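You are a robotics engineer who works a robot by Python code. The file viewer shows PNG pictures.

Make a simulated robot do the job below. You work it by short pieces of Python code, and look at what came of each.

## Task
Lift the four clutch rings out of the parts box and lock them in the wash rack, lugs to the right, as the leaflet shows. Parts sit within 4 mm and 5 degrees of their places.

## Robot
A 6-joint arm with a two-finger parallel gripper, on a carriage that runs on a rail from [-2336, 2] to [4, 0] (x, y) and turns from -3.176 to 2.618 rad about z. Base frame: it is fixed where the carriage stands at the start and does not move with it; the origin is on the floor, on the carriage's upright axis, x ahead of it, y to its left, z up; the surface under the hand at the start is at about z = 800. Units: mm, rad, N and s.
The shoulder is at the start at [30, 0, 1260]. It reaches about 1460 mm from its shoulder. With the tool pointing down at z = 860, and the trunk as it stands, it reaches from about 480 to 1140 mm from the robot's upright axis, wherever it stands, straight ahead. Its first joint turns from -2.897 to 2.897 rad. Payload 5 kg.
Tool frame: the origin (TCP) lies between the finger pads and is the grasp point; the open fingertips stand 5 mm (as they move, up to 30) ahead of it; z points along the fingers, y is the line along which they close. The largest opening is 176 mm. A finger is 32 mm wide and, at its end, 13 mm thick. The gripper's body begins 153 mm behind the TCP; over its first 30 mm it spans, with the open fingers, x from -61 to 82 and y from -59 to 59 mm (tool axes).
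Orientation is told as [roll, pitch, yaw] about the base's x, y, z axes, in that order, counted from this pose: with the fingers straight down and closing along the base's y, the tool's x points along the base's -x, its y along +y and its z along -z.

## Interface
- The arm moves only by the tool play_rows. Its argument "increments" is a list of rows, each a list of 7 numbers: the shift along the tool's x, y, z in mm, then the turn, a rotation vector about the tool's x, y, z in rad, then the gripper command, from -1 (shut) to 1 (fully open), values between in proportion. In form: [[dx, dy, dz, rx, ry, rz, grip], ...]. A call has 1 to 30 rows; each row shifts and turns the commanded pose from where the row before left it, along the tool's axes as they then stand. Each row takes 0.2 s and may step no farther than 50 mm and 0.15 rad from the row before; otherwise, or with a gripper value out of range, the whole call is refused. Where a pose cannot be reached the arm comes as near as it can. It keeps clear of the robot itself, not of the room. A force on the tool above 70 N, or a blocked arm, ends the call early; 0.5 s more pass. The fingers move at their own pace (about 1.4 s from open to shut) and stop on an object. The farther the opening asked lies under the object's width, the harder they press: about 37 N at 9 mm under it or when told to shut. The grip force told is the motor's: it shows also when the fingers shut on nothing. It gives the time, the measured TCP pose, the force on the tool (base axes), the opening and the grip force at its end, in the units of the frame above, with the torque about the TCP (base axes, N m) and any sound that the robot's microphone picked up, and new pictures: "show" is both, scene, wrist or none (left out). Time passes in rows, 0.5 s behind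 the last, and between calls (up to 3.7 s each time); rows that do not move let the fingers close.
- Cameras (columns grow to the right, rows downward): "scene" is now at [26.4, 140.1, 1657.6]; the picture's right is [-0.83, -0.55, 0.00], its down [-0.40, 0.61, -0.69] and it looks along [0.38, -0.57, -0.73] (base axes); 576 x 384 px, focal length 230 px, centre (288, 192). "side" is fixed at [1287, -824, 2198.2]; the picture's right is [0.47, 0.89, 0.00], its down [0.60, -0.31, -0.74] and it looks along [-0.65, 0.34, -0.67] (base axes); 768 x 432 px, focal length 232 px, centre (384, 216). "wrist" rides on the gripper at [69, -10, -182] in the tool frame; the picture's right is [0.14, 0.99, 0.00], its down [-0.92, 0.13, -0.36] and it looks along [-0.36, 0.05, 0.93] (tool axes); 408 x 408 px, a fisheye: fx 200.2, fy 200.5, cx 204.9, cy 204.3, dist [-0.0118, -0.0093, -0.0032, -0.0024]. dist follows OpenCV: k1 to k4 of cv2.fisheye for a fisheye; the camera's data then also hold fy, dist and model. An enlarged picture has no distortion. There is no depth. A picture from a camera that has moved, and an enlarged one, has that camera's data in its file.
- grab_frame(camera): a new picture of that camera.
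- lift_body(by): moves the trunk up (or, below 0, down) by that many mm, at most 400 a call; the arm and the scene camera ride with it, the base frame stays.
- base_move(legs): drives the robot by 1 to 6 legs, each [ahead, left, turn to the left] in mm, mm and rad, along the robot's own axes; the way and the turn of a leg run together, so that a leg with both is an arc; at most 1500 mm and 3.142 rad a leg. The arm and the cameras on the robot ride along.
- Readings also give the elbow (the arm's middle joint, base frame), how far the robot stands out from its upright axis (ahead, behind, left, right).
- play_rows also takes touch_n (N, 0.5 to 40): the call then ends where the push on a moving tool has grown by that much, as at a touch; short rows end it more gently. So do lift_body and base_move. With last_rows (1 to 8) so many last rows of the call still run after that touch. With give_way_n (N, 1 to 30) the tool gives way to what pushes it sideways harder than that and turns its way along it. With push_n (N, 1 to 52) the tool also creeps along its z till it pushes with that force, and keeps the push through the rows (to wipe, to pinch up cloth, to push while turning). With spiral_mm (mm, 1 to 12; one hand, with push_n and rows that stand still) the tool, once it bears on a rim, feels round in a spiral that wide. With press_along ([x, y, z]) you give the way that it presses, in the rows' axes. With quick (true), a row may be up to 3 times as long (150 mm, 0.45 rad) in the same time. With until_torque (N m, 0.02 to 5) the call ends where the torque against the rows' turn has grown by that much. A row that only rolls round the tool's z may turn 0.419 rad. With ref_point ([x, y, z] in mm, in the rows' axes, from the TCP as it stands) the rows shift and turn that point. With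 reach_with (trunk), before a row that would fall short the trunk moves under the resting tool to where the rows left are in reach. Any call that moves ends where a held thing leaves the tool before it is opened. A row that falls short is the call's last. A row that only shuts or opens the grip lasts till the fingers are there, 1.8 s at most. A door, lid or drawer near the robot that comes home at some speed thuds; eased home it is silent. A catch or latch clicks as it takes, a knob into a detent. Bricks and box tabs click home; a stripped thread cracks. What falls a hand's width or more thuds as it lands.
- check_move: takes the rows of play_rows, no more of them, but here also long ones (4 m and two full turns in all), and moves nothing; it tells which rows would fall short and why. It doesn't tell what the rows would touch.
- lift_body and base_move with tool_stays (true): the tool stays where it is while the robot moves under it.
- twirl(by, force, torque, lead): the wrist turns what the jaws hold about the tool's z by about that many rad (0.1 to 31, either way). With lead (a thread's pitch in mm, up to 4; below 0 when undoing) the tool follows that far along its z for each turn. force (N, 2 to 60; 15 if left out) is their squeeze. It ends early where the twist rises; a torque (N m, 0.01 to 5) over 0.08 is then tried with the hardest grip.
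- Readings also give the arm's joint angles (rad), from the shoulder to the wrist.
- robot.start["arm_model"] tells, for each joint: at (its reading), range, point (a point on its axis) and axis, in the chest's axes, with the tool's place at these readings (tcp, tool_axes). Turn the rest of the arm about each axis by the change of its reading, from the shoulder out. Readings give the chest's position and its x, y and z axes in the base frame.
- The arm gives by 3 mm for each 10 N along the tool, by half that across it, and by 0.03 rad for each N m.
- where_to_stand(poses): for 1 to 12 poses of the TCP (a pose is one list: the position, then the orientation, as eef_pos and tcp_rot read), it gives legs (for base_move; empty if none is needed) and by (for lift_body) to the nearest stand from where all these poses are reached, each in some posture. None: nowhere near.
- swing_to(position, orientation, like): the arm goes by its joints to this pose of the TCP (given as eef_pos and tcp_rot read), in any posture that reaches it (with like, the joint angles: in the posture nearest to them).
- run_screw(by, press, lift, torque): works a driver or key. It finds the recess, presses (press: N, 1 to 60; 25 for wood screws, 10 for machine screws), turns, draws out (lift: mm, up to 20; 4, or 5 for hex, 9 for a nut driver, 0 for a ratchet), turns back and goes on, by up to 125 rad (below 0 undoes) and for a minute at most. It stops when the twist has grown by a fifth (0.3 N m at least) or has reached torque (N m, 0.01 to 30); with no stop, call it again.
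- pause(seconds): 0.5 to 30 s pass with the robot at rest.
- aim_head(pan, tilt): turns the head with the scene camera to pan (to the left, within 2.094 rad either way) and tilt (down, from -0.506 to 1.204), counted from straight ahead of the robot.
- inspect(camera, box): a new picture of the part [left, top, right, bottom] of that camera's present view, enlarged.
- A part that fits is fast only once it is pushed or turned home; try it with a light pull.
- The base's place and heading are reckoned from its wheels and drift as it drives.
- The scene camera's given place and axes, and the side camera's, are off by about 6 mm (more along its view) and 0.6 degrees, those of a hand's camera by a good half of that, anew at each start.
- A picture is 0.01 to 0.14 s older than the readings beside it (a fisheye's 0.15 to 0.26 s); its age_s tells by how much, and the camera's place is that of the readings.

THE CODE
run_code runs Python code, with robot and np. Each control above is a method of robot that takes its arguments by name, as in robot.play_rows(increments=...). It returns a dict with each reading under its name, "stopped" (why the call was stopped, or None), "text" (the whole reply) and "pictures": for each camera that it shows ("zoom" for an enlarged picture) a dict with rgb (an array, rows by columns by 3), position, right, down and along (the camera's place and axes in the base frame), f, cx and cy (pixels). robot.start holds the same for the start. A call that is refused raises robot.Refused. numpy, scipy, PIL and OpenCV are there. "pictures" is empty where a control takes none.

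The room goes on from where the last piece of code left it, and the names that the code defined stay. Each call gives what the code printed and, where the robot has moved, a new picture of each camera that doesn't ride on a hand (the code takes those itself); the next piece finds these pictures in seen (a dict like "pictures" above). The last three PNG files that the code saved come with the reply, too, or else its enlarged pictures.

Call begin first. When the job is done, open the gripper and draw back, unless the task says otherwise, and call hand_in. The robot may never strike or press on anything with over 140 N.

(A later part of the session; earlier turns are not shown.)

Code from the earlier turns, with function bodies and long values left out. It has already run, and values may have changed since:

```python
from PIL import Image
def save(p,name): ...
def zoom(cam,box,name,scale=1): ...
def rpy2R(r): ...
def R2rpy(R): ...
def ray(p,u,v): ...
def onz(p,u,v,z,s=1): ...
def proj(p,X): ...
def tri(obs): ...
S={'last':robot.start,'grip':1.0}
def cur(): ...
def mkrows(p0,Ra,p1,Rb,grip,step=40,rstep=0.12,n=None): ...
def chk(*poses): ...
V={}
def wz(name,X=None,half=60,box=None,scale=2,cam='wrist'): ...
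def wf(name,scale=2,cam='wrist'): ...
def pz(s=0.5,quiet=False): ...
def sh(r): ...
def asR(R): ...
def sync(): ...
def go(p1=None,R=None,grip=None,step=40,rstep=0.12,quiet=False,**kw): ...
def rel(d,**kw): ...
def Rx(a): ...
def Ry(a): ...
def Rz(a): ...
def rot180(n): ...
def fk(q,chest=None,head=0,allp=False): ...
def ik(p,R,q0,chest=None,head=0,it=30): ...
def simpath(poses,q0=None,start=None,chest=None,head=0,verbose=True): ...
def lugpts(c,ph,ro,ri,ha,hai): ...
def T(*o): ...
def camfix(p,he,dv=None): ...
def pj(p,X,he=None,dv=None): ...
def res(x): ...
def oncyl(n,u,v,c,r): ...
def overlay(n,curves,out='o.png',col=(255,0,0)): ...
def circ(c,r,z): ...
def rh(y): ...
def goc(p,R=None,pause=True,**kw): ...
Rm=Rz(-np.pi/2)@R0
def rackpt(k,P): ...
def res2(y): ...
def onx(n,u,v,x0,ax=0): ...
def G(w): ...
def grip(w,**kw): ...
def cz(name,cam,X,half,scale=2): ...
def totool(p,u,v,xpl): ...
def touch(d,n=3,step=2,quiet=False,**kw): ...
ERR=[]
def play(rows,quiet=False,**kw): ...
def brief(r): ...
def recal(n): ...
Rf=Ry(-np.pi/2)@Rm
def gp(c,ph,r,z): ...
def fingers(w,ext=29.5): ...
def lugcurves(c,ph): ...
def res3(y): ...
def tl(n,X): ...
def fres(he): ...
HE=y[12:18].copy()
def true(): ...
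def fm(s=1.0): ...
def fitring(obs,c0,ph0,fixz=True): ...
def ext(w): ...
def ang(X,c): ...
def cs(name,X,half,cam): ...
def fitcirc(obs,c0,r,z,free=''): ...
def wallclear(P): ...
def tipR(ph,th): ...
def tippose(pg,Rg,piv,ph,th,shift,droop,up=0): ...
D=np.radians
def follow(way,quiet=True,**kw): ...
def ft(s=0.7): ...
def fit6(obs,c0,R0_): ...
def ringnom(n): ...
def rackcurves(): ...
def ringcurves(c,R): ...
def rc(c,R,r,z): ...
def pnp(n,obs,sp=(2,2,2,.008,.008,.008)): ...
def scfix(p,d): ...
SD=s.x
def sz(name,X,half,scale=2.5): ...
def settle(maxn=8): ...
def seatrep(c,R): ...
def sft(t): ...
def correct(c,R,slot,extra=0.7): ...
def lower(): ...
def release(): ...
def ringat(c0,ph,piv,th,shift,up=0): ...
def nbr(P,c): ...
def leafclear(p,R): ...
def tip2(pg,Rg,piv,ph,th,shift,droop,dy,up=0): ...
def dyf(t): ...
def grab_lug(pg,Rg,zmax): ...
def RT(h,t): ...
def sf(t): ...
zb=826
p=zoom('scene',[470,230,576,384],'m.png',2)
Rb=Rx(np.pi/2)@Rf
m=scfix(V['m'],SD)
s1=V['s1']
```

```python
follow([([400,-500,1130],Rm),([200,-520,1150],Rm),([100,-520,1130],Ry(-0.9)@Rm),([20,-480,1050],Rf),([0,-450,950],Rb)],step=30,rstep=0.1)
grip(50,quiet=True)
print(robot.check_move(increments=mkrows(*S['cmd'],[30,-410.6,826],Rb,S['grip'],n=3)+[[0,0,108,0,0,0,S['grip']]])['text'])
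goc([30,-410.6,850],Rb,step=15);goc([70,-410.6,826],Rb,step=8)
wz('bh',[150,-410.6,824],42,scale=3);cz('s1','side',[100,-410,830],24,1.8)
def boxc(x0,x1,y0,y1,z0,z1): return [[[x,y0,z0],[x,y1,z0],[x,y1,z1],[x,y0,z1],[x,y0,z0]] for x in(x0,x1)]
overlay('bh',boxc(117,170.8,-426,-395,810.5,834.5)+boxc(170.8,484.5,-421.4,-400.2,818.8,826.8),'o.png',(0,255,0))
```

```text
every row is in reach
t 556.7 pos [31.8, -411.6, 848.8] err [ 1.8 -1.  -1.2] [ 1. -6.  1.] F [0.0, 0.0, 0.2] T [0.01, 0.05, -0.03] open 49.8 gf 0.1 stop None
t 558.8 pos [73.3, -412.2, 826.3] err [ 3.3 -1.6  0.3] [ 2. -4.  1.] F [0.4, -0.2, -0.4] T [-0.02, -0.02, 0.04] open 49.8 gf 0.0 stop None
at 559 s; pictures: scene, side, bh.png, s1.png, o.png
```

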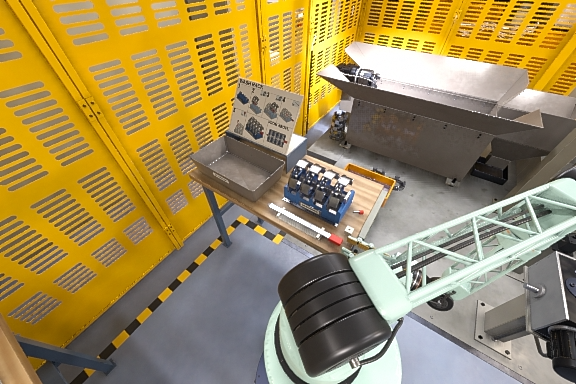

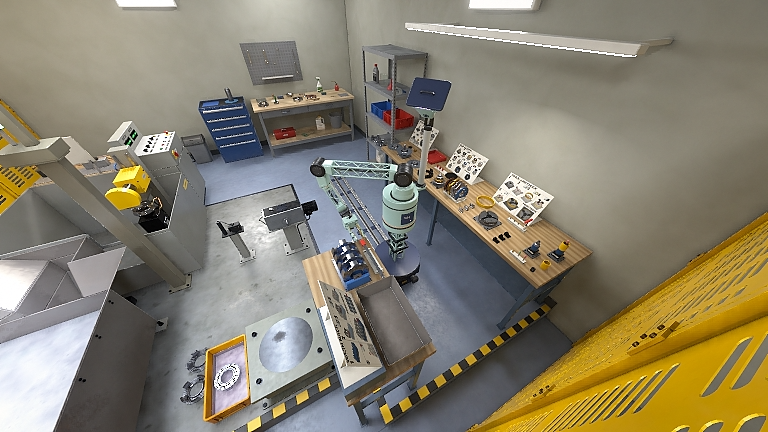

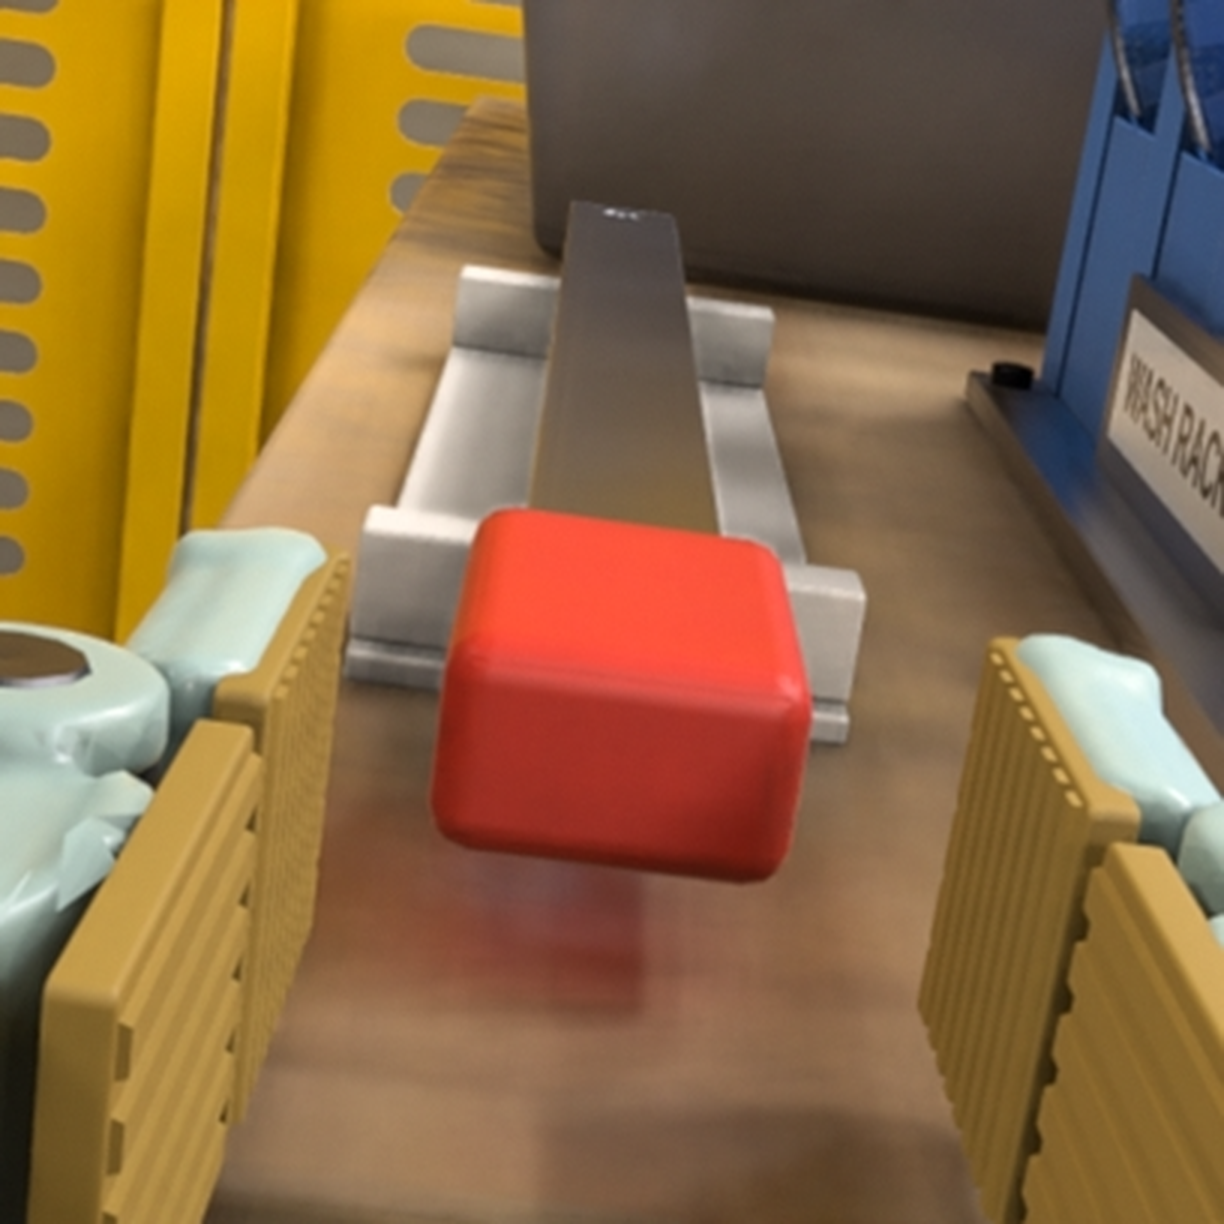

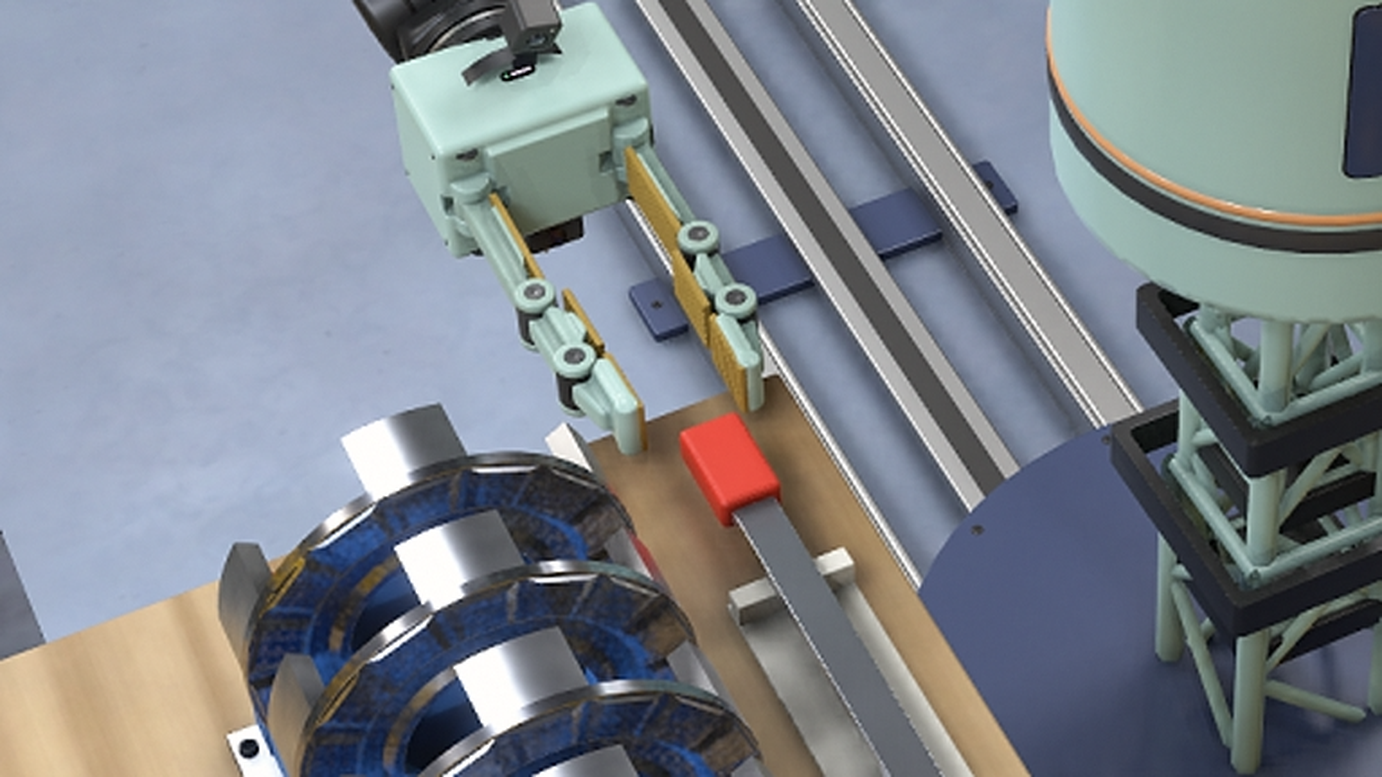

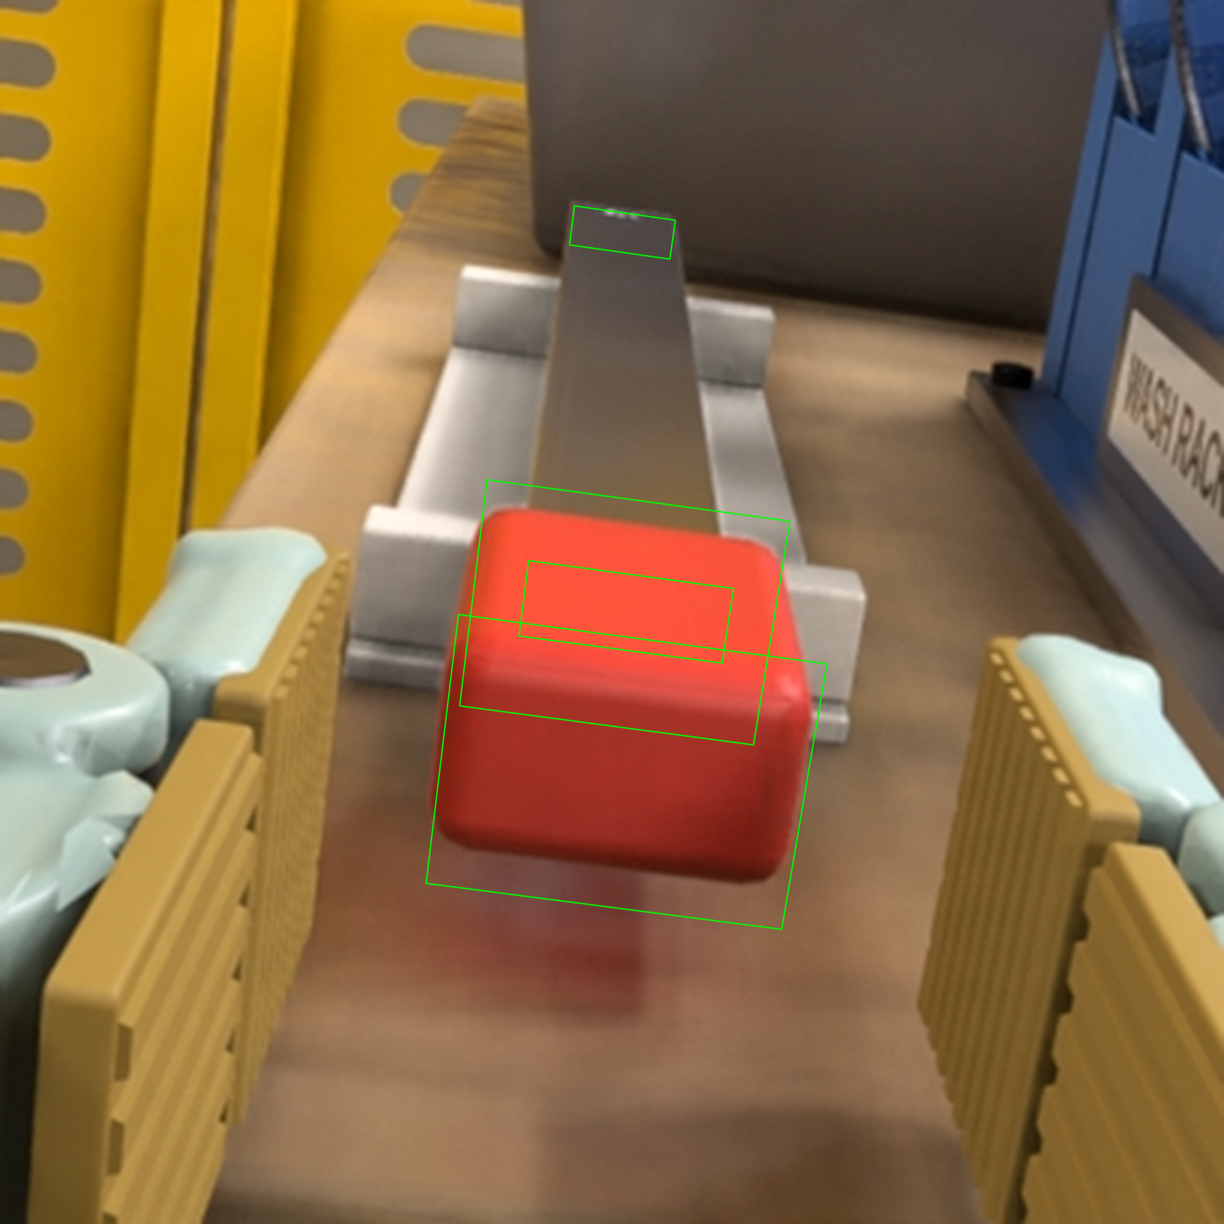

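```python
print(tl('bh',[0,0,0])-S['cmd'][0]);recal(2)
goc([75,-410.5,824.5],Rb,step=5)
r=touch([62.5,0,0],4,4);pz(0.5);print(true()[0])
grip(35,quiet=True);grip(None,quiet=True);ft()
wz('bh0',[300,-410.6,824],42,scale=2)
for i in range(6):
    rel([0,0,5],step=2.5,quiet=True);r=ft()
wz('bh1',S['cmd'][0]+[162,0,0],42,scale=2)
```

```text
[ 3.55 -1.26 -0.12]
recal [ 2.55 -1.3  -0.45  1.62 -5.01  1.41] sd [0.75 0.3  0.75 0.38 0.65 0.  ]
t 559.9 pos [73.8, -409.6, 824.9] err [-1.2  0.9  0.4] [-4.  4.  1.] F [0.4, -0.8, 0.0] T [0.02, 0.01, -0.05] open 49.8 gf 0.1 stop None
t 564.2 pos [136.0, -409.6, 823.7] err [-1.5  0.9 -0.8] [-3.  6. -1.] F [0.5, -0.4, 0.6] T [0.0, 0.01, 0.06] open 49.8 gf 0.0 stop None
pause [136.1, -409.7, 823.7] [0.524, 1.565, -2.616] [-0.5, 0.4, -0.3] [-0.02, 0.03, 0.0] 49.8 0.0
[ 137.4  -409.91  826.29]
  F [ 1.4 -1.6  1. ] Ftool [1.   1.6  1.39] Ttool [-0.05 -0.05 -0.01] open 32.0 err [-1.4  0.7 -0.7] [ 2. -5. -2.]
  F [-0.8  0.3 -4.3] Ftool [-4.31 -0.31 -0.72] Ttool [ 0.   -0.38  0.  ] open 32.0 err [-0.5 -1.5 -0.9] [  2. -18.  -3.]
  F [-0.4  0.1 -4.7] Ftool [-4.7  -0.12 -0.37] Ttool [ 0.02 -0.39  0.03] open 32.0 err [-1.3  0.4 -0. ] [ 3. -6. -5.]
  F [ 1.   0.8 -4.1] Ftool [-4.09 -0.81  1.02] Ttool [ 0.02 -0.47 -0.01] open 32.0 err [-0.9 -0.7  0.3] [ 3. -4. -3.]
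  F [ 0.2 -0.3 -3.1] Ftool [-3.1   0.29  0.21] Ttool [-0.05 -0.41  0.02] open 32.0 err [-0.2 -0.4  0.1] [-0. -2. -2.]
  F [-0.7  0.1 -3.7] Ftool [-3.7  -0.11 -0.69] Ttool [-0.01 -0.41 -0.01] open 32.0 err [-1.4 -0.4  0.6] [ 1. -2. -3.]
  F [ 0.6  0.3 -3. ] Ftool [-3.   -0.31  0.61] Ttool [ 0.01 -0.41 -0.01] open 32.0 err [-0.3 -0.5  1. ] [ 1. -2. -3.]
at 575 s; pictures: scene, side, bh0.png, bh1.png
```

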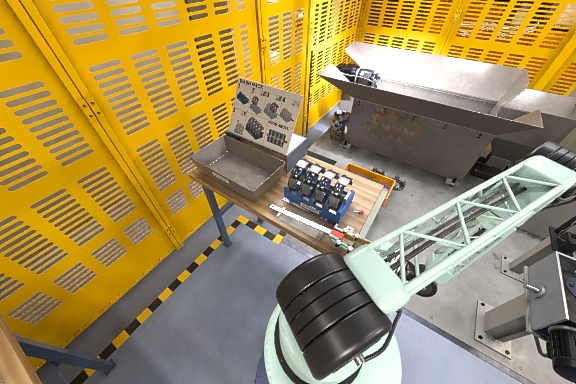

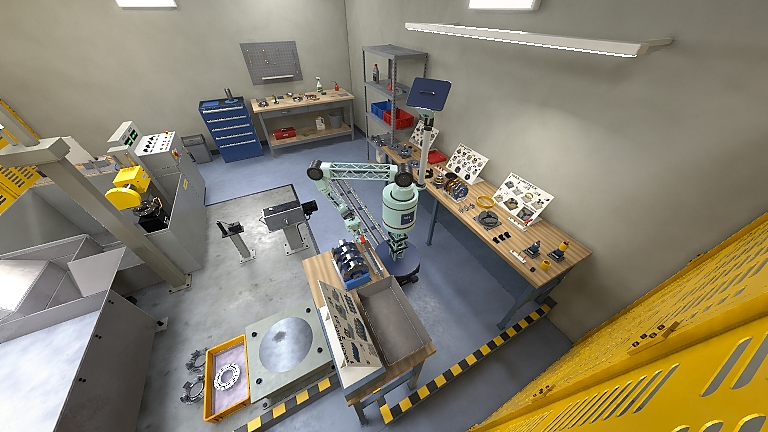

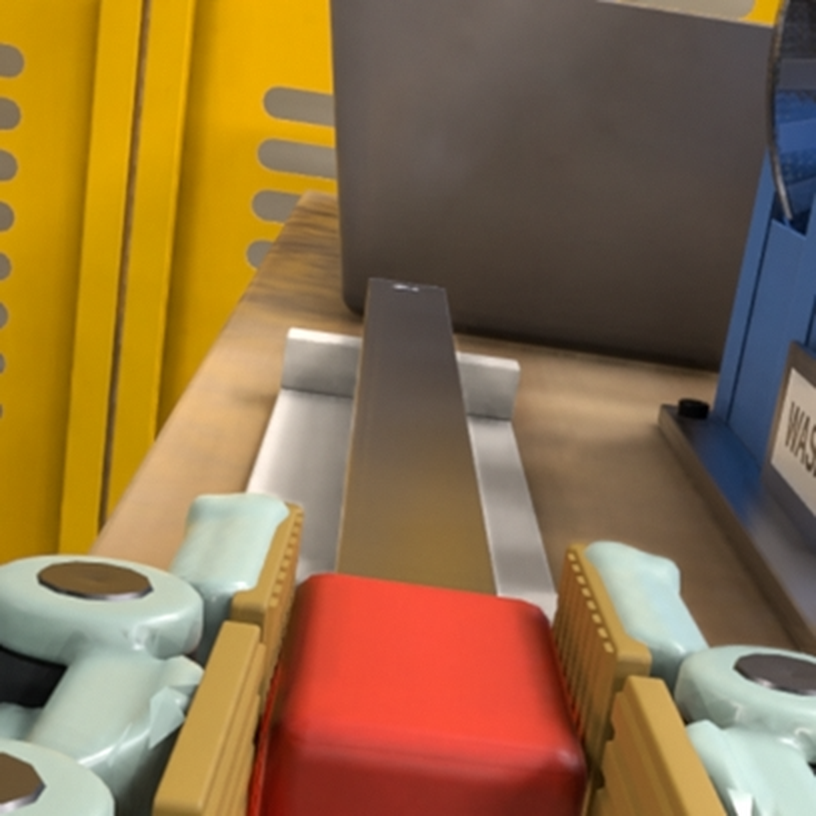

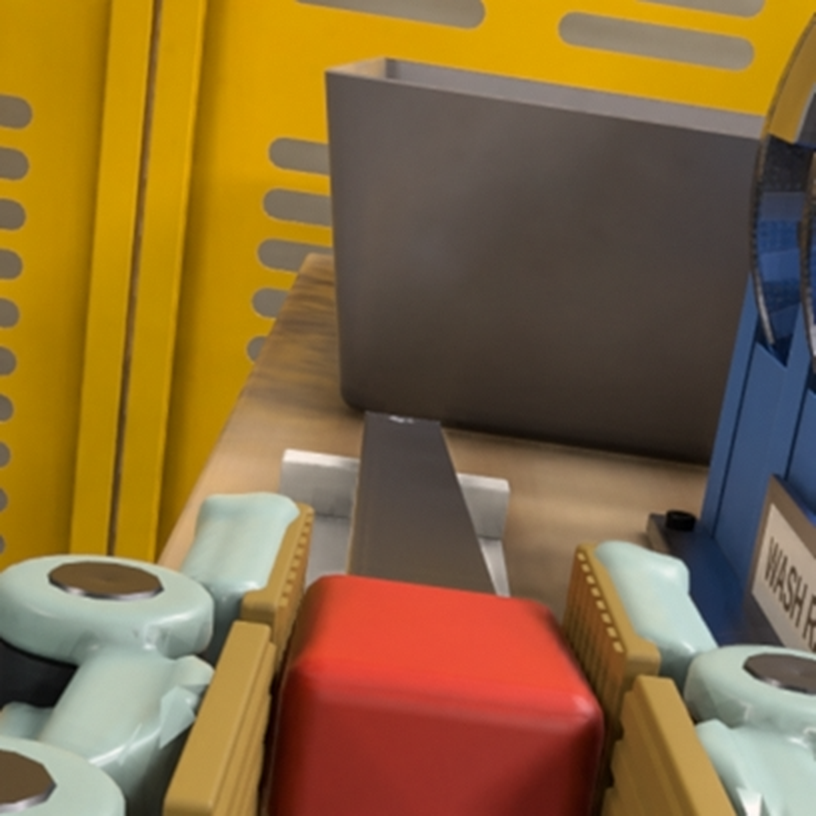

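```python
print(S['cmd'][0], S['grip'])
ft()
```

```text
[ 137.5 -410.5  854.5] -1.0
  F [ 0.5  0.  -3.6] Ftool [-3.6  -0.01  0.51] Ttool [ 0.01 -0.41 -0.01] open 32.0 err [-0.3 -0.5  1.1] [ 2. -2. -3.]
at 576 s; pictures: scene, side
```

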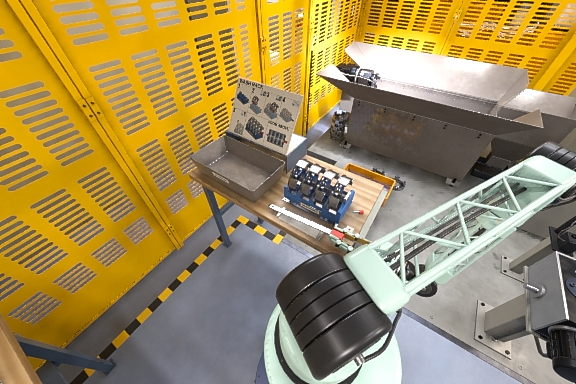

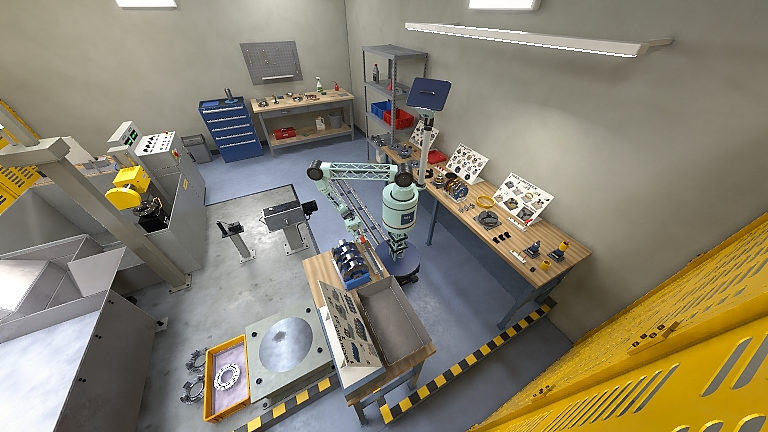

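```python
go((137.5,-410.5,835),step=4,quiet=True);ft()
go((137.5,-410.5,827),step=2,quiet=True);ft()
go((137.5,-410.5,824.5),step=1,quiet=True);ft()
sz('b1',(300,-410,825),40,scale=2.5)
wf('b1w')
```

```text
F [ 0.4  0.6 -1.9] Ftool [-1.9 -0.6  0.4] Ttool [-0.06  0.2   0.02] open 32.0 err [-1.   0.1  0.7] [ 3. -0. -3.]
  F [-0.3 -0.8 -0.8] Ftool [-0.8  0.8 -0.3] Ttool [0.04 0.26 0.02] open 32.0 err [-0.3 -0.1  0.9] [ 1. -2. -0.]
  F [-0.1  0.1 -1.8] Ftool [-1.8  -0.1  -0.09] Ttool [-0.01  0.25  0.02] open 32.0 err [-2.1  0.7 -0.8] [-1. -5. -1.]
at 582 s; pictures: scene, side, b1.png, b1w.png
```

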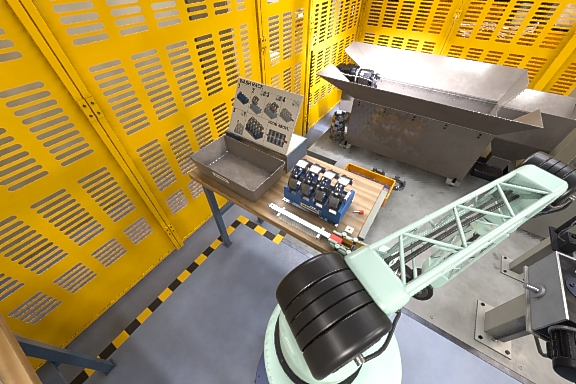

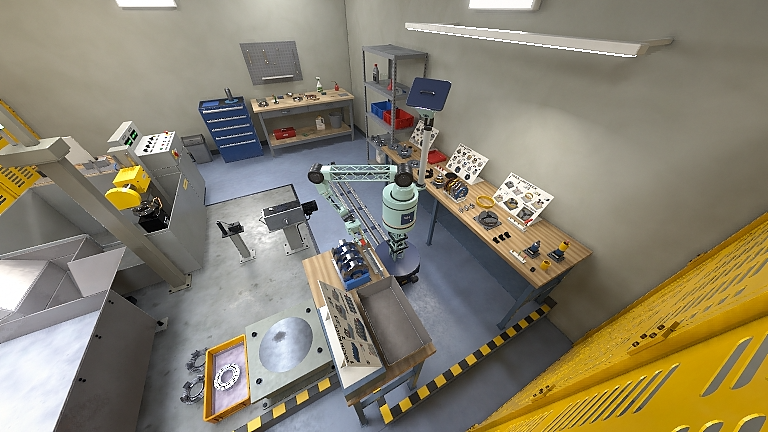

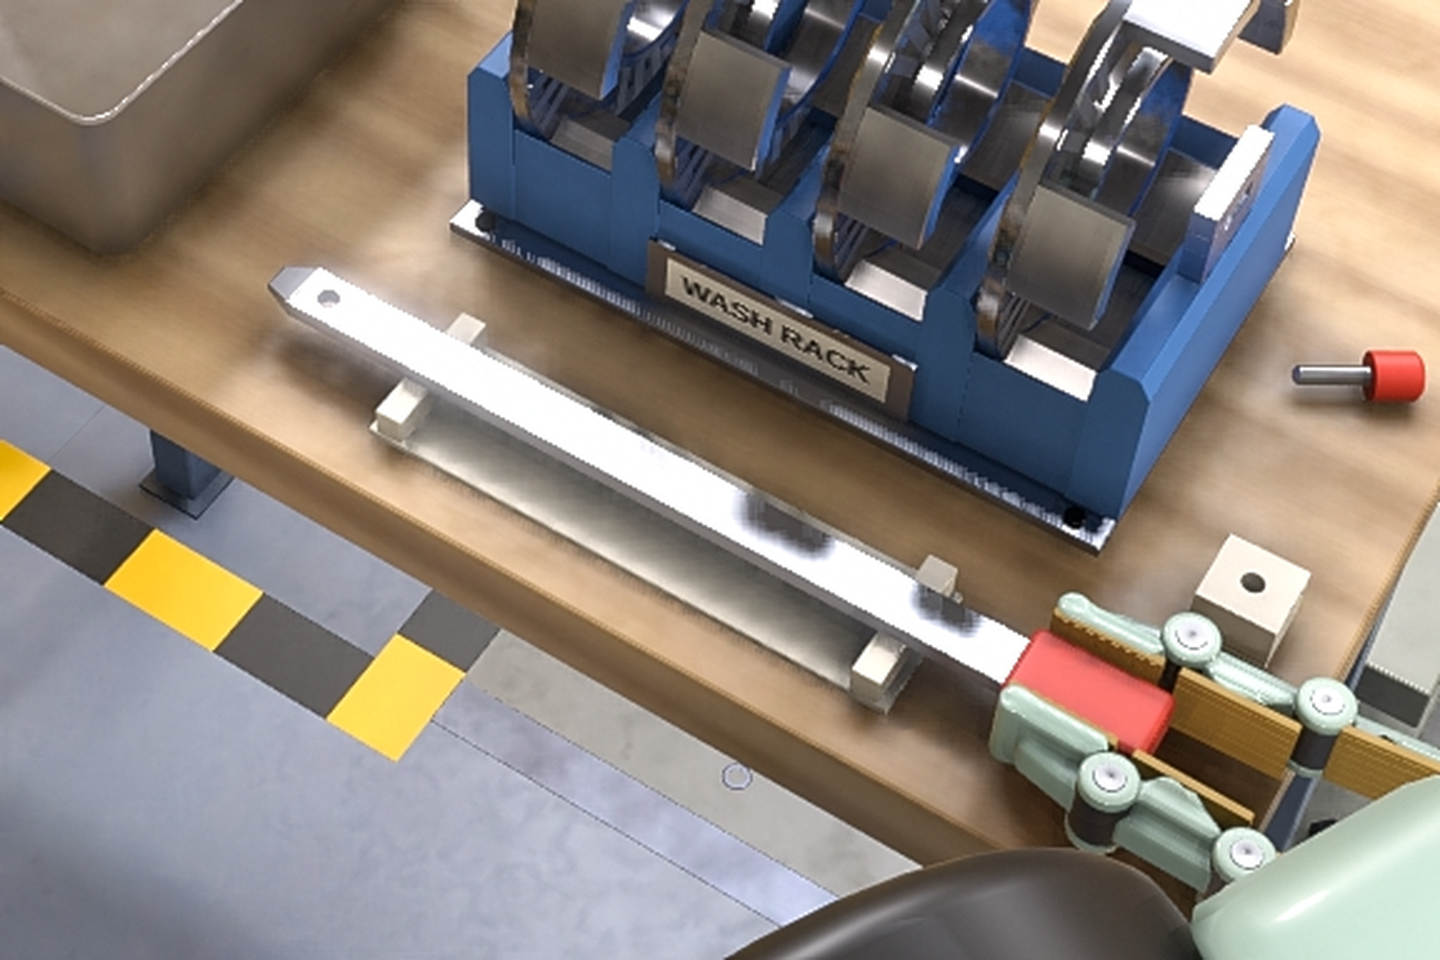

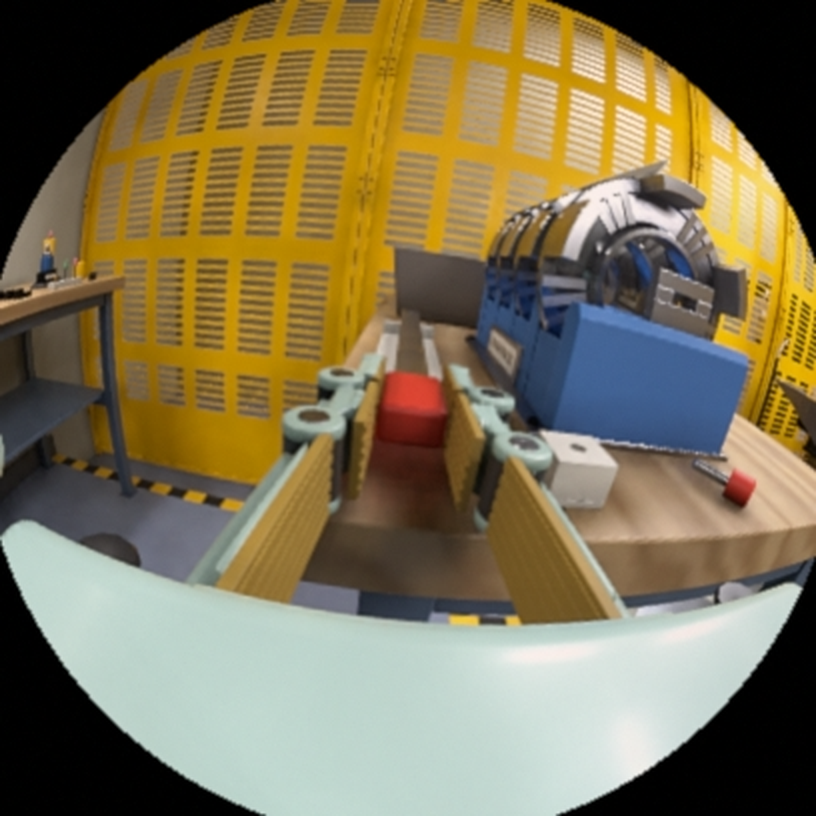

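```python
go((137.5,-410.5,823.5),step=1,quiet=True);ft()
grip(48,quiet=True);ft()
go((120,-410.5,900),step=15,quiet=True);ft()
def Rp(a): return Ry(D(a))@Rb
for a in (60,75,90):
    print('a',a)
    simpath([((150,-430,1000),Rp(a/2)),((280,-410.7,950),Rp(a)),((280,-410.7,841),Rp(a)),((280,-410.7,1060),Rp(a)),((150,-560,1060),Rp(a)),((-70,-579.7,1060),Rp(a)),((-70,-579.7,926),Rp(a)),((160,-579.7,926),Rp(a)),((50,-579.7,926),Rp(a))])
sz('b2',(300,-410,825),40,scale=2.5)
```

```text
F [-0.5  1.5  2.8] Ftool [ 2.8  -1.5  -0.52] Ttool [0.03 0.01 0.01] open 32.0 err [-2.1  0.8 -0.2] [ 1. -6. -0.]
  F [ 0.6  0.5 -0.1] Ftool [-0.1 -0.5  0.6] Ttool [ 0.   -0.    0.03] open 48.5 err [-2.1  0.7 -0.1] [-0. -8. -0.]
  F [-1.   0.1 -0.3] Ftool [-0.31 -0.1  -1.  ] Ttool [-0.03  0.    0.02] open 48.5 err [ 0.1 -0.4  1.7] [ 2. -7. -0.]
a 60
  -> [ 150. -430. 1000.] q [ 1.94  0.89  2.5   1.35  0.97 -0.28] margin 0.07 min|q5| 0.97 maxjump 0.05 err 0.0000
  -> [ 280.  -410.7  950. ] q [ 1.37  0.74  2.61  2.08  0.6  -0.37] margin -0.05 min|q5| 0.60 maxjump 0.08 err 0.0000
  -> [ 280.  -410.7  841. ] q [ 1.37  0.99  2.57  2.3   0.72 -0.64] margin -0.04 min|q5| 0.62 maxjump 0.07 err 0.0000
  -> [ 280.  -410.7 1060. ] q [1.37 0.48 2.59 1.65 0.51 0.14] margin -0.04 min|q5| 0.51 maxjump 0.12 err 0.0000
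  -> [ 150. -560. 1060.] q [1.65 0.56 2.29 1.05 0.61 0.52] margin 0.01 min|q5| 0.52 maxjump 0.08 err 0.0000
  -> [ -70.  -579.7 1060. ] q [2.   0.62 2.12 0.71 0.77 0.53] margin 0.28 min|q5| 0.63 maxjump 0.03 err 0.0000
  -> [ -70.  -579.7  926. ] q [2.   0.82 2.13 0.89 0.62 0.29] margin 0.43 min|q5| 0.62 maxjump 0.04 err 0.0000
  -> [ 160.  -579.7  926. ] q [1.63 0.8  2.26 1.37 0.53 0.16] margin 0.31 min|q5| 0.53 maxjump 0.04 err 0.0000
  -> [  50.  -579.7  926. ] q [1.82 0.81 2.22 1.15 0.56 0.21] margin 0.31 min|q5| 0.54 maxjump 0.05 err 0.0000
a 75
  -> [ 150. -430. 1000.] q [ 1.89  0.81  2.53  1.41  0.87 -0.25] margin 0.04 min|q5| 0.87 maxjump 0.05 err 0.0000
  -> [ 280.  -410.7  950. ] q [ 1.19  0.66  2.56  2.2   0.3  -0.25] margin -0.04 min|q5| 0.30 maxjump 0.07 err 0.0000
  -> [ 280.  -410.7  841. ] q [ 1.19  0.91  2.54  2.58  0.46 -0.66] margin 0.01 min|q5| 0.33 maxjump 0.12 err 0.0000
  -> [ 280.  -410.7 1060. ] q [1.19 0.42 2.52 1.2  0.26 0.78] margin 0.01 min|q5| 0.24 maxjump 0.23 err 0.0000
  -> [ 150. -560. 1060.] q [1.51 0.51 2.28 0.67 0.43 1.01] margin 0.06 min|q5| 0.28 maxjump 0.08 err 0.0000
  -> [ -70.  -579.7 1060. ] q [1.88 0.54 2.17 0.48 0.56 0.83] margin 0.29 min|q5| 0.44 maxjump 0.04 err 0.0000
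  -> [ -70.  -579.7  926. ] q [1.88 0.76 2.2  0.77 0.36 0.52] margin 0.36 min|q5| 0.36 maxjump 0.07 err 0.0000
  -> [ 160.  -579.7  926. ] q [1.5  0.74 2.26 1.16 0.29 0.5 ] margin 0.30 min|q5| 0.29 maxjump 0.04 err 0.0000
  -> [  50.  -579.7  926. ] q [1.68 0.74 2.26 1.   0.31 0.47] margin 0.30 min|q5| 0.29 maxjump 0.04 err 0.0000
a 90
  -> [ 150. -430. 1000.] q [ 1.83  0.74  2.55  1.47  0.76 -0.22] margin 0.01 min|q5| 0.76 maxjump 0.04 err 0.0000
  -> [ 280.  -410.7  950. ] q [ 1.02  0.64  2.48  3.13 -0.02 -1.02] margin -0.27 min|q5| 0.02 maxjump 1.16 err 0.0000
  -> [ 280.  -410.7  841. ] q [ 1.02  0.87  2.46  3.14  0.19 -1.02] margin -0.29 min|q5| 0.03 maxjump 0.05 err 0.0000
  -> [ 280.  -410.7 1060. ] q [ 1.02  0.42  2.44  3.14 -0.28 -1.02] margin -0.29 min|q5| 0.02 maxjump 0.05 err 0.0000
  -> [ 150. -560. 1060.] q [ 1.36  0.5   2.25  3.14 -0.4  -1.36] margin -0.28 min|q5| 0.29 maxjump 0.04 err 0.0000
  -> [ -70.  -579.7 1060. ] q [ 1.74  0.51  2.21  3.14 -0.42 -1.74] margin -0.28 min|q5| 0.39 maxjump 0.04 err 0.0000
  -> [ -70.  -579.7  926. ] q [ 1.74  0.73  2.25  3.14 -0.17 -1.74] margin -0.28 min|q5| 0.17 maxjump 0.04 err 0.0000
  -> [ 160.  -579.7  926. ] q [ 1.35  0.73  2.23  3.14 -0.18 -1.35] margin -0.28 min|q5| 0.15 maxjump 0.04 err 0.0000
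  -> [  50.  -579.7  926. ] q [ 1.54  0.72  2.27  3.14 -0.15 -1.53] margin -0.28 min|q5| 0.15 maxjump 0.04 err 0.0000
at 587 s; pictures: scene, side, b2.png
```

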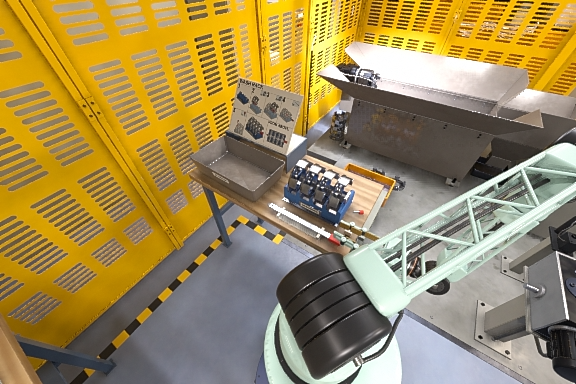

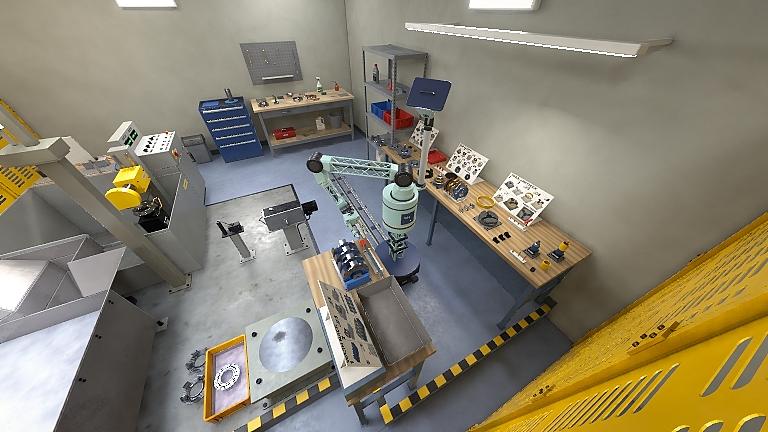

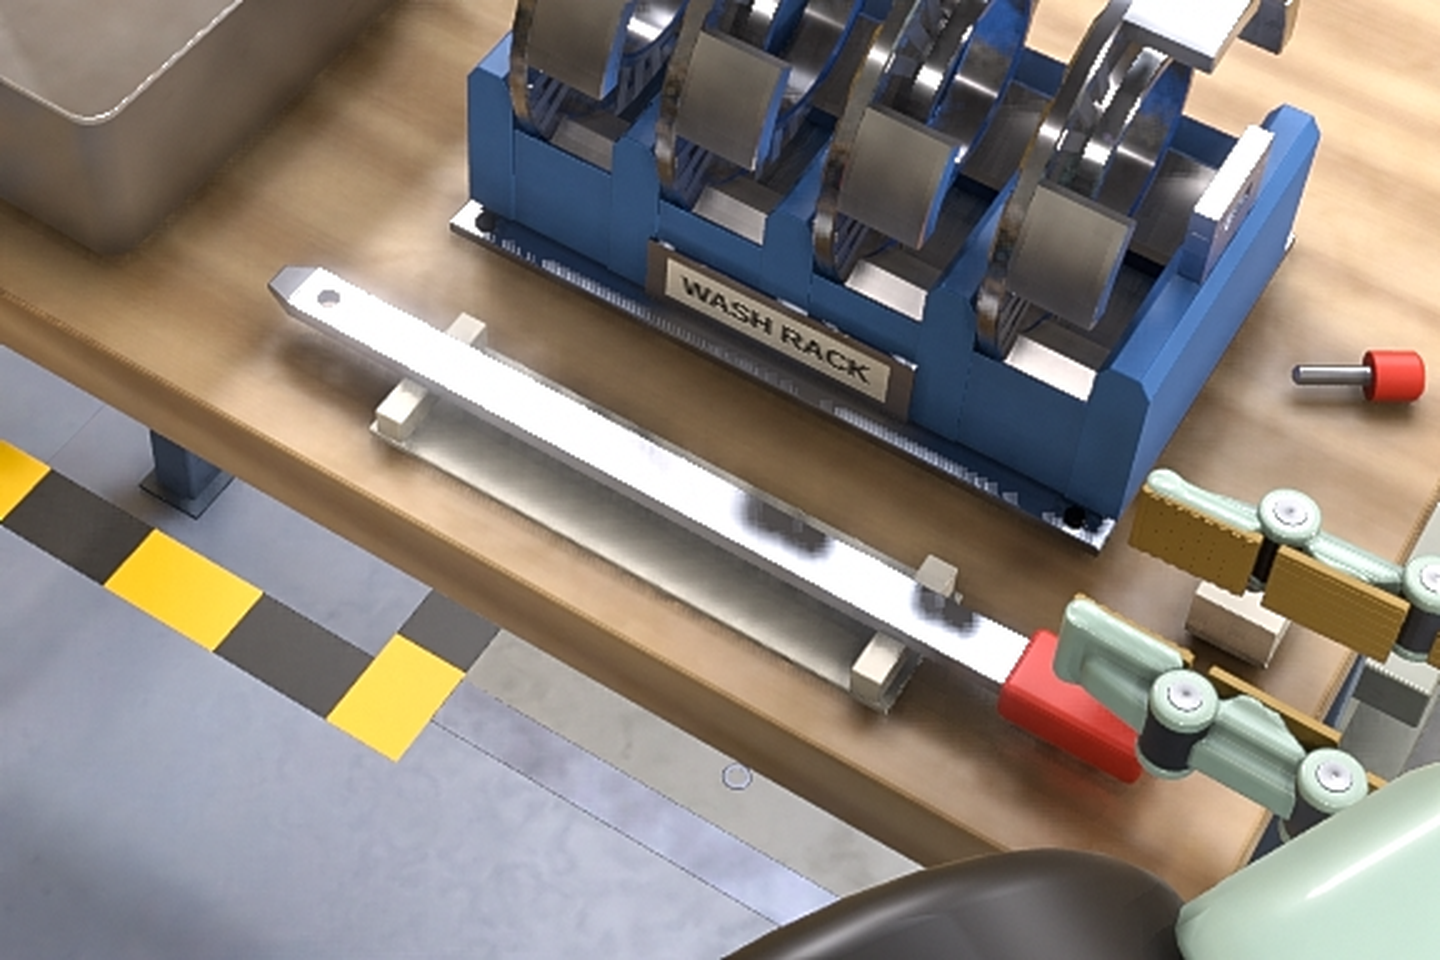

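```python
ch=np.array([-0.2,0,1259.7+110])
q1,e=ik(S['cmd'][0],S['cmd'][1],np.array(S['last']['joint angles']),ch,0);print(q1,e)
for a in (50,60,70):
    print('a',a)
    simpath([((150,-430,950),Rp(a/2)),((275,-410.7,900),Rp(a)),((275,-410.7,841),Rp(a)),((275,-410.7,926),Rp(a)),((275,-410.7,1050),Rp(a)),((150,-560,1050),Rp(a)),((-70,-579.7,1050),Rp(a)),((-70,-579.7,926),Rp(a)),((160,-579.7,926),Rp(a)),((50,-579.7,926),Rp(a)),((-30,-579.7,980),Rp(a)),((-60,-579.7,950),Rb),((-40,-579.7,908),Rb),((146,-579.7,908),Rb)],q0=q1,chest=ch)
print('low path')
a=60
simpath([((150,-430,950),Rp(a/2)),((275,-410.7,900),Rp(a)),((275,-410.7,841),Rp(a)),((275,-410.7,926),Rp(a)),((100,-440,926),Rp(a)),((-80,-440,926),Rp(a)),((-80,-579.7,926),Rp(a))],q0=q1,chest=ch)
```

```text
[ 2.11  1.55  0.    2.07  1.09  1.34 -0.41] 3.0204610116360304e-08
a 50
  -> [ 150. -430.  950.] q [ 1.97  1.25  2.34  1.41  1.01 -0.49] margin 0.22 min|q5| 1.01 maxjump 0.05 err 0.0000
  -> [ 275.  -410.7  900. ] q [ 1.5   1.17  2.51  2.17  0.89 -0.72] margin 0.05 min|q5| 0.89 maxjump 0.10 err 0.0000
  -> [ 275.  -410.7  841. ] q [ 1.5   1.28  2.45  2.2   0.91 -0.77] margin 0.08 min|q5| 0.90 maxjump 0.06 err 0.0000
  -> [ 275.  -410.7  926. ] q [ 1.5   1.12  2.54  2.15  0.87 -0.7 ] margin 0.03 min|q5| 0.87 maxjump 0.04 err 0.0000
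  -> [ 275.  -410.7 1050. ] q [ 1.5   0.85  2.61  1.99  0.78 -0.46] margin -0.05 min|q5| 0.78 maxjump 0.05 err 0.0000
  -> [ 150. -560. 1050.] q [1.74 0.83 2.28 1.37 0.7  0.04] margin -0.01 min|q5| 0.69 maxjump 0.07 err 0.0000
  -> [ -70.  -579.7 1050. ] q [2.07 0.86 2.08 0.9  0.81 0.24] margin 0.29 min|q5| 0.71 maxjump 0.05 err 0.0000
  -> [ -70.  -579.7  926. ] q [2.07 1.06 2.03 1.02 0.73 0.07] margin 0.49 min|q5| 0.73 maxjump 0.03 err 0.0000
  -> [ 160.  -579.7  926. ] q [ 1.71  1.05  2.19  1.54  0.69 -0.15] margin 0.38 min|q5| 0.68 maxjump 0.05 err 0.0000
  -> [  50.  -579.7  926. ] q [ 1.89  1.05  2.13  1.3   0.69 -0.06] margin 0.39 min|q5| 0.68 maxjump 0.05 err 0.0000
  -> [ -30.  -579.7  980. ] q [2.01 0.97 2.1  1.05 0.73 0.1 ] margin 0.44 min|q5| 0.69 maxjump 0.06 err 0.0000
  -> [ -60.  -579.7  950. ] q [2.2  1.43 1.66 0.94 1.6  0.04] margin 0.41 min|q5| 0.78 maxjump 0.05 err 0.0000
  -> [ -40.  -579.7  908. ] q [2.18 1.49 1.63 0.96 1.58 0.02] margin 0.42 min|q5| 1.58 maxjump 0.03 err 0.0000
  -> [ 146.  -579.7  908. ] q [ 1.93  1.49  1.82  1.22  1.51 -0.15] margin 0.44 min|q5| 1.51 maxjump 0.03 err 0.0000
a 60
  -> [ 150. -430.  950.] q [ 1.94  1.2   2.38  1.48  0.94 -0.52] margin 0.19 min|q5| 0.94 maxjump 0.05 err 0.0000
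  -> [ 275.  -410.7  900. ] q [ 1.38  1.1   2.53  2.35  0.77 -0.73] margin 0.03 min|q5| 0.77 maxjump 0.09 err 0.0000
  -> [ 275.  -410.7  841. ] q [ 1.38  1.21  2.47  2.4   0.81 -0.78] margin 0.06 min|q5| 0.79 maxjump 0.06 err 0.0000
  -> [ 275.  -410.7  926. ] q [ 1.38  1.05  2.55  2.33  0.74 -0.69] margin 0.01 min|q5| 0.74 maxjump 0.04 err 0.0000
  -> [ 275.  -410.7 1050. ] q [ 1.38  0.77  2.61  2.11  0.61 -0.41] margin -0.04 min|q5| 0.61 maxjump 0.06 err 0.0000
  -> [ 150. -560. 1050.] q [1.65 0.77 2.3  1.37 0.53 0.14] margin -0.01 min|q5| 0.52 maxjump 0.09 err 0.0000
  -> [ -70.  -579.7 1050. ] q [2.   0.8  2.13 0.87 0.64 0.32] margin 0.27 min|q5| 0.54 maxjump 0.05 err 0.0000
  -> [ -70.  -579.7  926. ] q [2.   1.   2.09 1.07 0.54 0.08] margin 0.43 min|q5| 0.54 maxjump 0.04 err 0.0000
  -> [ 160.  -579.7  926. ] q [ 1.63  0.99  2.22  1.63  0.52 -0.14] margin 0.35 min|q5| 0.52 maxjump 0.06 err 0.0000
  -> [  50.  -579.7  926. ] q [ 1.82  0.99  2.18  1.38  0.52 -0.07] margin 0.35 min|q5| 0.52 maxjump 0.05 err 0.0000
  -> [ -30.  -579.7  980. ] q [1.94 0.91 2.15 1.08 0.56 0.14] margin 0.39 min|q5| 0.52 maxjump 0.08 err 0.0000
  -> [ -60.  -579.7  950. ] q [2.2  1.43 1.66 0.94 1.6  0.04] margin 0.41 min|q5| 0.61 maxjump 0.05 err 0.0000
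  -> [ -40.  -579.7  908. ] q [2.18 1.49 1.63 0.96 1.58 0.02] margin 0.42 min|q5| 1.58 maxjump 0.03 err 0.0000
  -> [ 146.  -579.7  908. ] q [ 1.93  1.49  1.82  1.22  1.51 -0.15] margin 0.44 min|q5| 1.51 maxjump 0.03 err 0.0000
a 70
  -> [ 150. -430.  950.] q [ 1.91  1.16  2.42  1.56  0.88 -0.54] margin 0.15 min|q5| 0.88 maxjump 0.05 err 0.0000
  -> [ 275.  -410.7  900. ] q [ 1.26  1.04  2.52  2.54  0.62 -0.74] margin 0.02 min|q5| 0.62 maxjump 0.09 err 0.0000
  -> [ 275.  -410.7  841. ] q [ 1.26  1.16  2.48  2.59  0.68 -0.8 ] margin 0.06 min|q5| 0.65 maxjump 0.06 err 0.0000
  -> [ 275.  -410.7  926. ] q [ 1.26  0.98  2.54  2.51  0.59 -0.7 ] margin 0.02 min|q5| 0.59 maxjump 0.04 err 0.0000
  -> [ 275.  -410.7 1050. ] q [ 1.26  0.71  2.58  2.21  0.42 -0.35] margin -0.02 min|q5| 0.42 maxjump 0.09 err 0.0000
  -> [ 150. -560. 1050.] q [1.56 0.73 2.31 1.29 0.36 0.31] margin 0.01 min|q5| 0.35 maxjump 0.11 err 0.0000
  -> [ -70.  -579.7 1050. ] q [1.92 0.75 2.18 0.8  0.46 0.45] margin 0.26 min|q5| 0.37 maxjump 0.05 err 0.0000
  -> [ -70.  -579.7  926. ] q [1.92 0.96 2.15 1.13 0.36 0.09] margin 0.39 min|q5| 0.36 maxjump 0.06 err 0.0000
  -> [ 160.  -579.7  926. ] q [ 1.54  0.95  2.23  1.71  0.35 -0.12] margin 0.33 min|q5| 0.35 maxjump 0.06 err 0.0000
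  -> [  50.  -579.7  926. ] q [ 1.73  0.95  2.22  1.48  0.35 -0.08] margin 0.33 min|q5| 0.35 maxjump 0.05 err 0.0000
  -> [ -30.  -579.7  980. ] q [1.86 0.86 2.2  1.08 0.38 0.21] margin 0.35 min|q5| 0.35 maxjump 0.10 err 0.0000
  -> [ -60.  -579.7  950. ] q [2.2  1.43 1.66 0.94 1.6  0.04] margin 0.38 min|q5| 0.43 maxjump 0.05 err 0.0000
  -> [ -40.  -579.7  908. ] q [2.18 1.49 1.63 0.96 1.58 0.02] margin 0.42 min|q5| 1.58 maxjump 0.03 err 0.0000
  -> [ 146.  -579.7  908. ] q [ 1.93  1.49  1.82  1.22  1.51 -0.15] margin 0.44 min|q5| 1.51 maxjump 0.03 err 0.0000
low path
  -> [ 150. -430.  950.] q [ 1.94  1.2   2.38  1.48  0.94 -0.52] margin 0.19 min|q5| 0.94 maxjump 0.05 err 0.0000
  -> [ 275.  -410.7  900. ] q [ 1.38  1.1   2.53  2.35  0.77 -0.73] margin 0.03 min|q5| 0.77 maxjump 0.09 err 0.0000
  -> [ 275.  -410.7  841. ] q [ 1.38  1.21  2.47  2.4   0.81 -0.78] margin 0.06 min|q5| 0.79 maxjump 0.06 err 0.0000
  -> [ 275.  -410.7  926. ] q [ 1.38  1.05  2.55  2.33  0.74 -0.69] margin 0.01 min|q5| 0.74 maxjump 0.04 err 0.0000
  -> [ 100. -440.  926.] q [ 1.79  1.02  2.49  1.98  0.56 -0.72] margin 0.01 min|q5| 0.56 maxjump 0.06 err 0.0000
  -> [ -80. -440.  926.] q [ 2.13  1.    2.35  1.37  0.45 -0.41] margin 0.09 min|q5| 0.45 maxjump 0.08 err 0.0000
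  -> [ -80.  -579.7  926. ] q [2.02 1.   2.08 1.04 0.55 0.09] margin 0.26 min|q5| 0.46 maxjump 0.10 err 0.0000
at 587 s; pictures: none, as the robot has not moved
```

```python
r=robot.lift_body(by=115);S['last']=r;print(r['text'][:400])
r=pz(0.6)
print(r['chest position'])
p,R=S['cmd'];S['cmd']=(p+np.array([0,0,r['chest position'][2]-1259.7]),R)
ERR.clear()
RB=Rp(58)
follow([((150,-425,960),Rp(30)),((230,-415,900),RB)],step=25,rstep=0.1);ft()
grip(42,quiet=True)
for p in [(245,-412,890),(255,-410.7,880),(262,-410.7,870)]:
    goc(p,RB,step=10,quiet=True);ft()
print(np.array(ERR)); print(S['last']['chest position'])
wf('b3w');wz('b3z',(290,-410.7,823),60,scale=2.5)
```

```text
t: 589.2
eef_pos: [119.9, -411.8, 1014.8]
tcp_rot: [0.068, 1.565, -3.073]
wrist_force: [-0.5, 0.8, 1.0]
ft_torque: [0.01, 0.03, 0.02]
opening: 48.5
gripper_force: 0.0
joint angles: [2.105, 1.368, 0.0, 2.234, 1.087, 1.337, -0.405]
elbow: [-298.2, -556.4, 1459.2]
trunk travel left (down, up): [-342.0, 8.0]
robot x, y, heading: [-2.8, -2.3, -0.006]
stands out: [247.0, 2566.0, 329.0, 653.0]
chest posi
pause [119.9, -411.7, 1014.7] [0.065, 1.564, -3.078] [0.0, -0.9, -0.4] [0.03, 0.0, 0.0] 48.5 0.0
[-0.6, -0.1, 1372.8]
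  F [-0.6  0.8  0.5] Ftool [-0.24 -0.8  -0.74] Ttool [-0.01 -0.03  0.03] open 48.5 err [-0.2 -1.1  0.7] [-1. -4. -3.]
  F [-0.2  0.3 -0.1] Ftool [-0.22 -0.3  -0.02] Ttool [-0.02  0.01 -0.02] open 41.4 err [-0.7 -0.1  2.9] [-1. -4. -3.]
  F [ 0.1 -0.3 -0.1] Ftool [0.03 0.3  0.14] Ttool [ 0.01 -0.02  0.01] open 41.4 err [-0.2 -0.4  1.1] [-1. -4. -3.]
  F [-0.4 -1.3  0.5] Ftool [-0.08  1.3  -0.63] Ttool [-0.04 -0.02  0.01] open 41.4 err [-0.2 -0.7  2.5] [-1. -4. -3.]
[[-0.2  -0.7   0.9  -1.7   1.5   2.53]
 [-0.2  -0.9   0.8  -2.55  3.5   2.01]
 [-1.   -0.    2.9  -1.7   3.5   2.54]
 [-0.1  -0.3   1.   -1.7   3.5   2.54]
 [-0.2  -0.7   2.4  -2.55  3.5   2.01]]
[-0.6, -0.2, 1372.8]
at 601 s; pictures: scene, side, b3w.png, b3z.png
```

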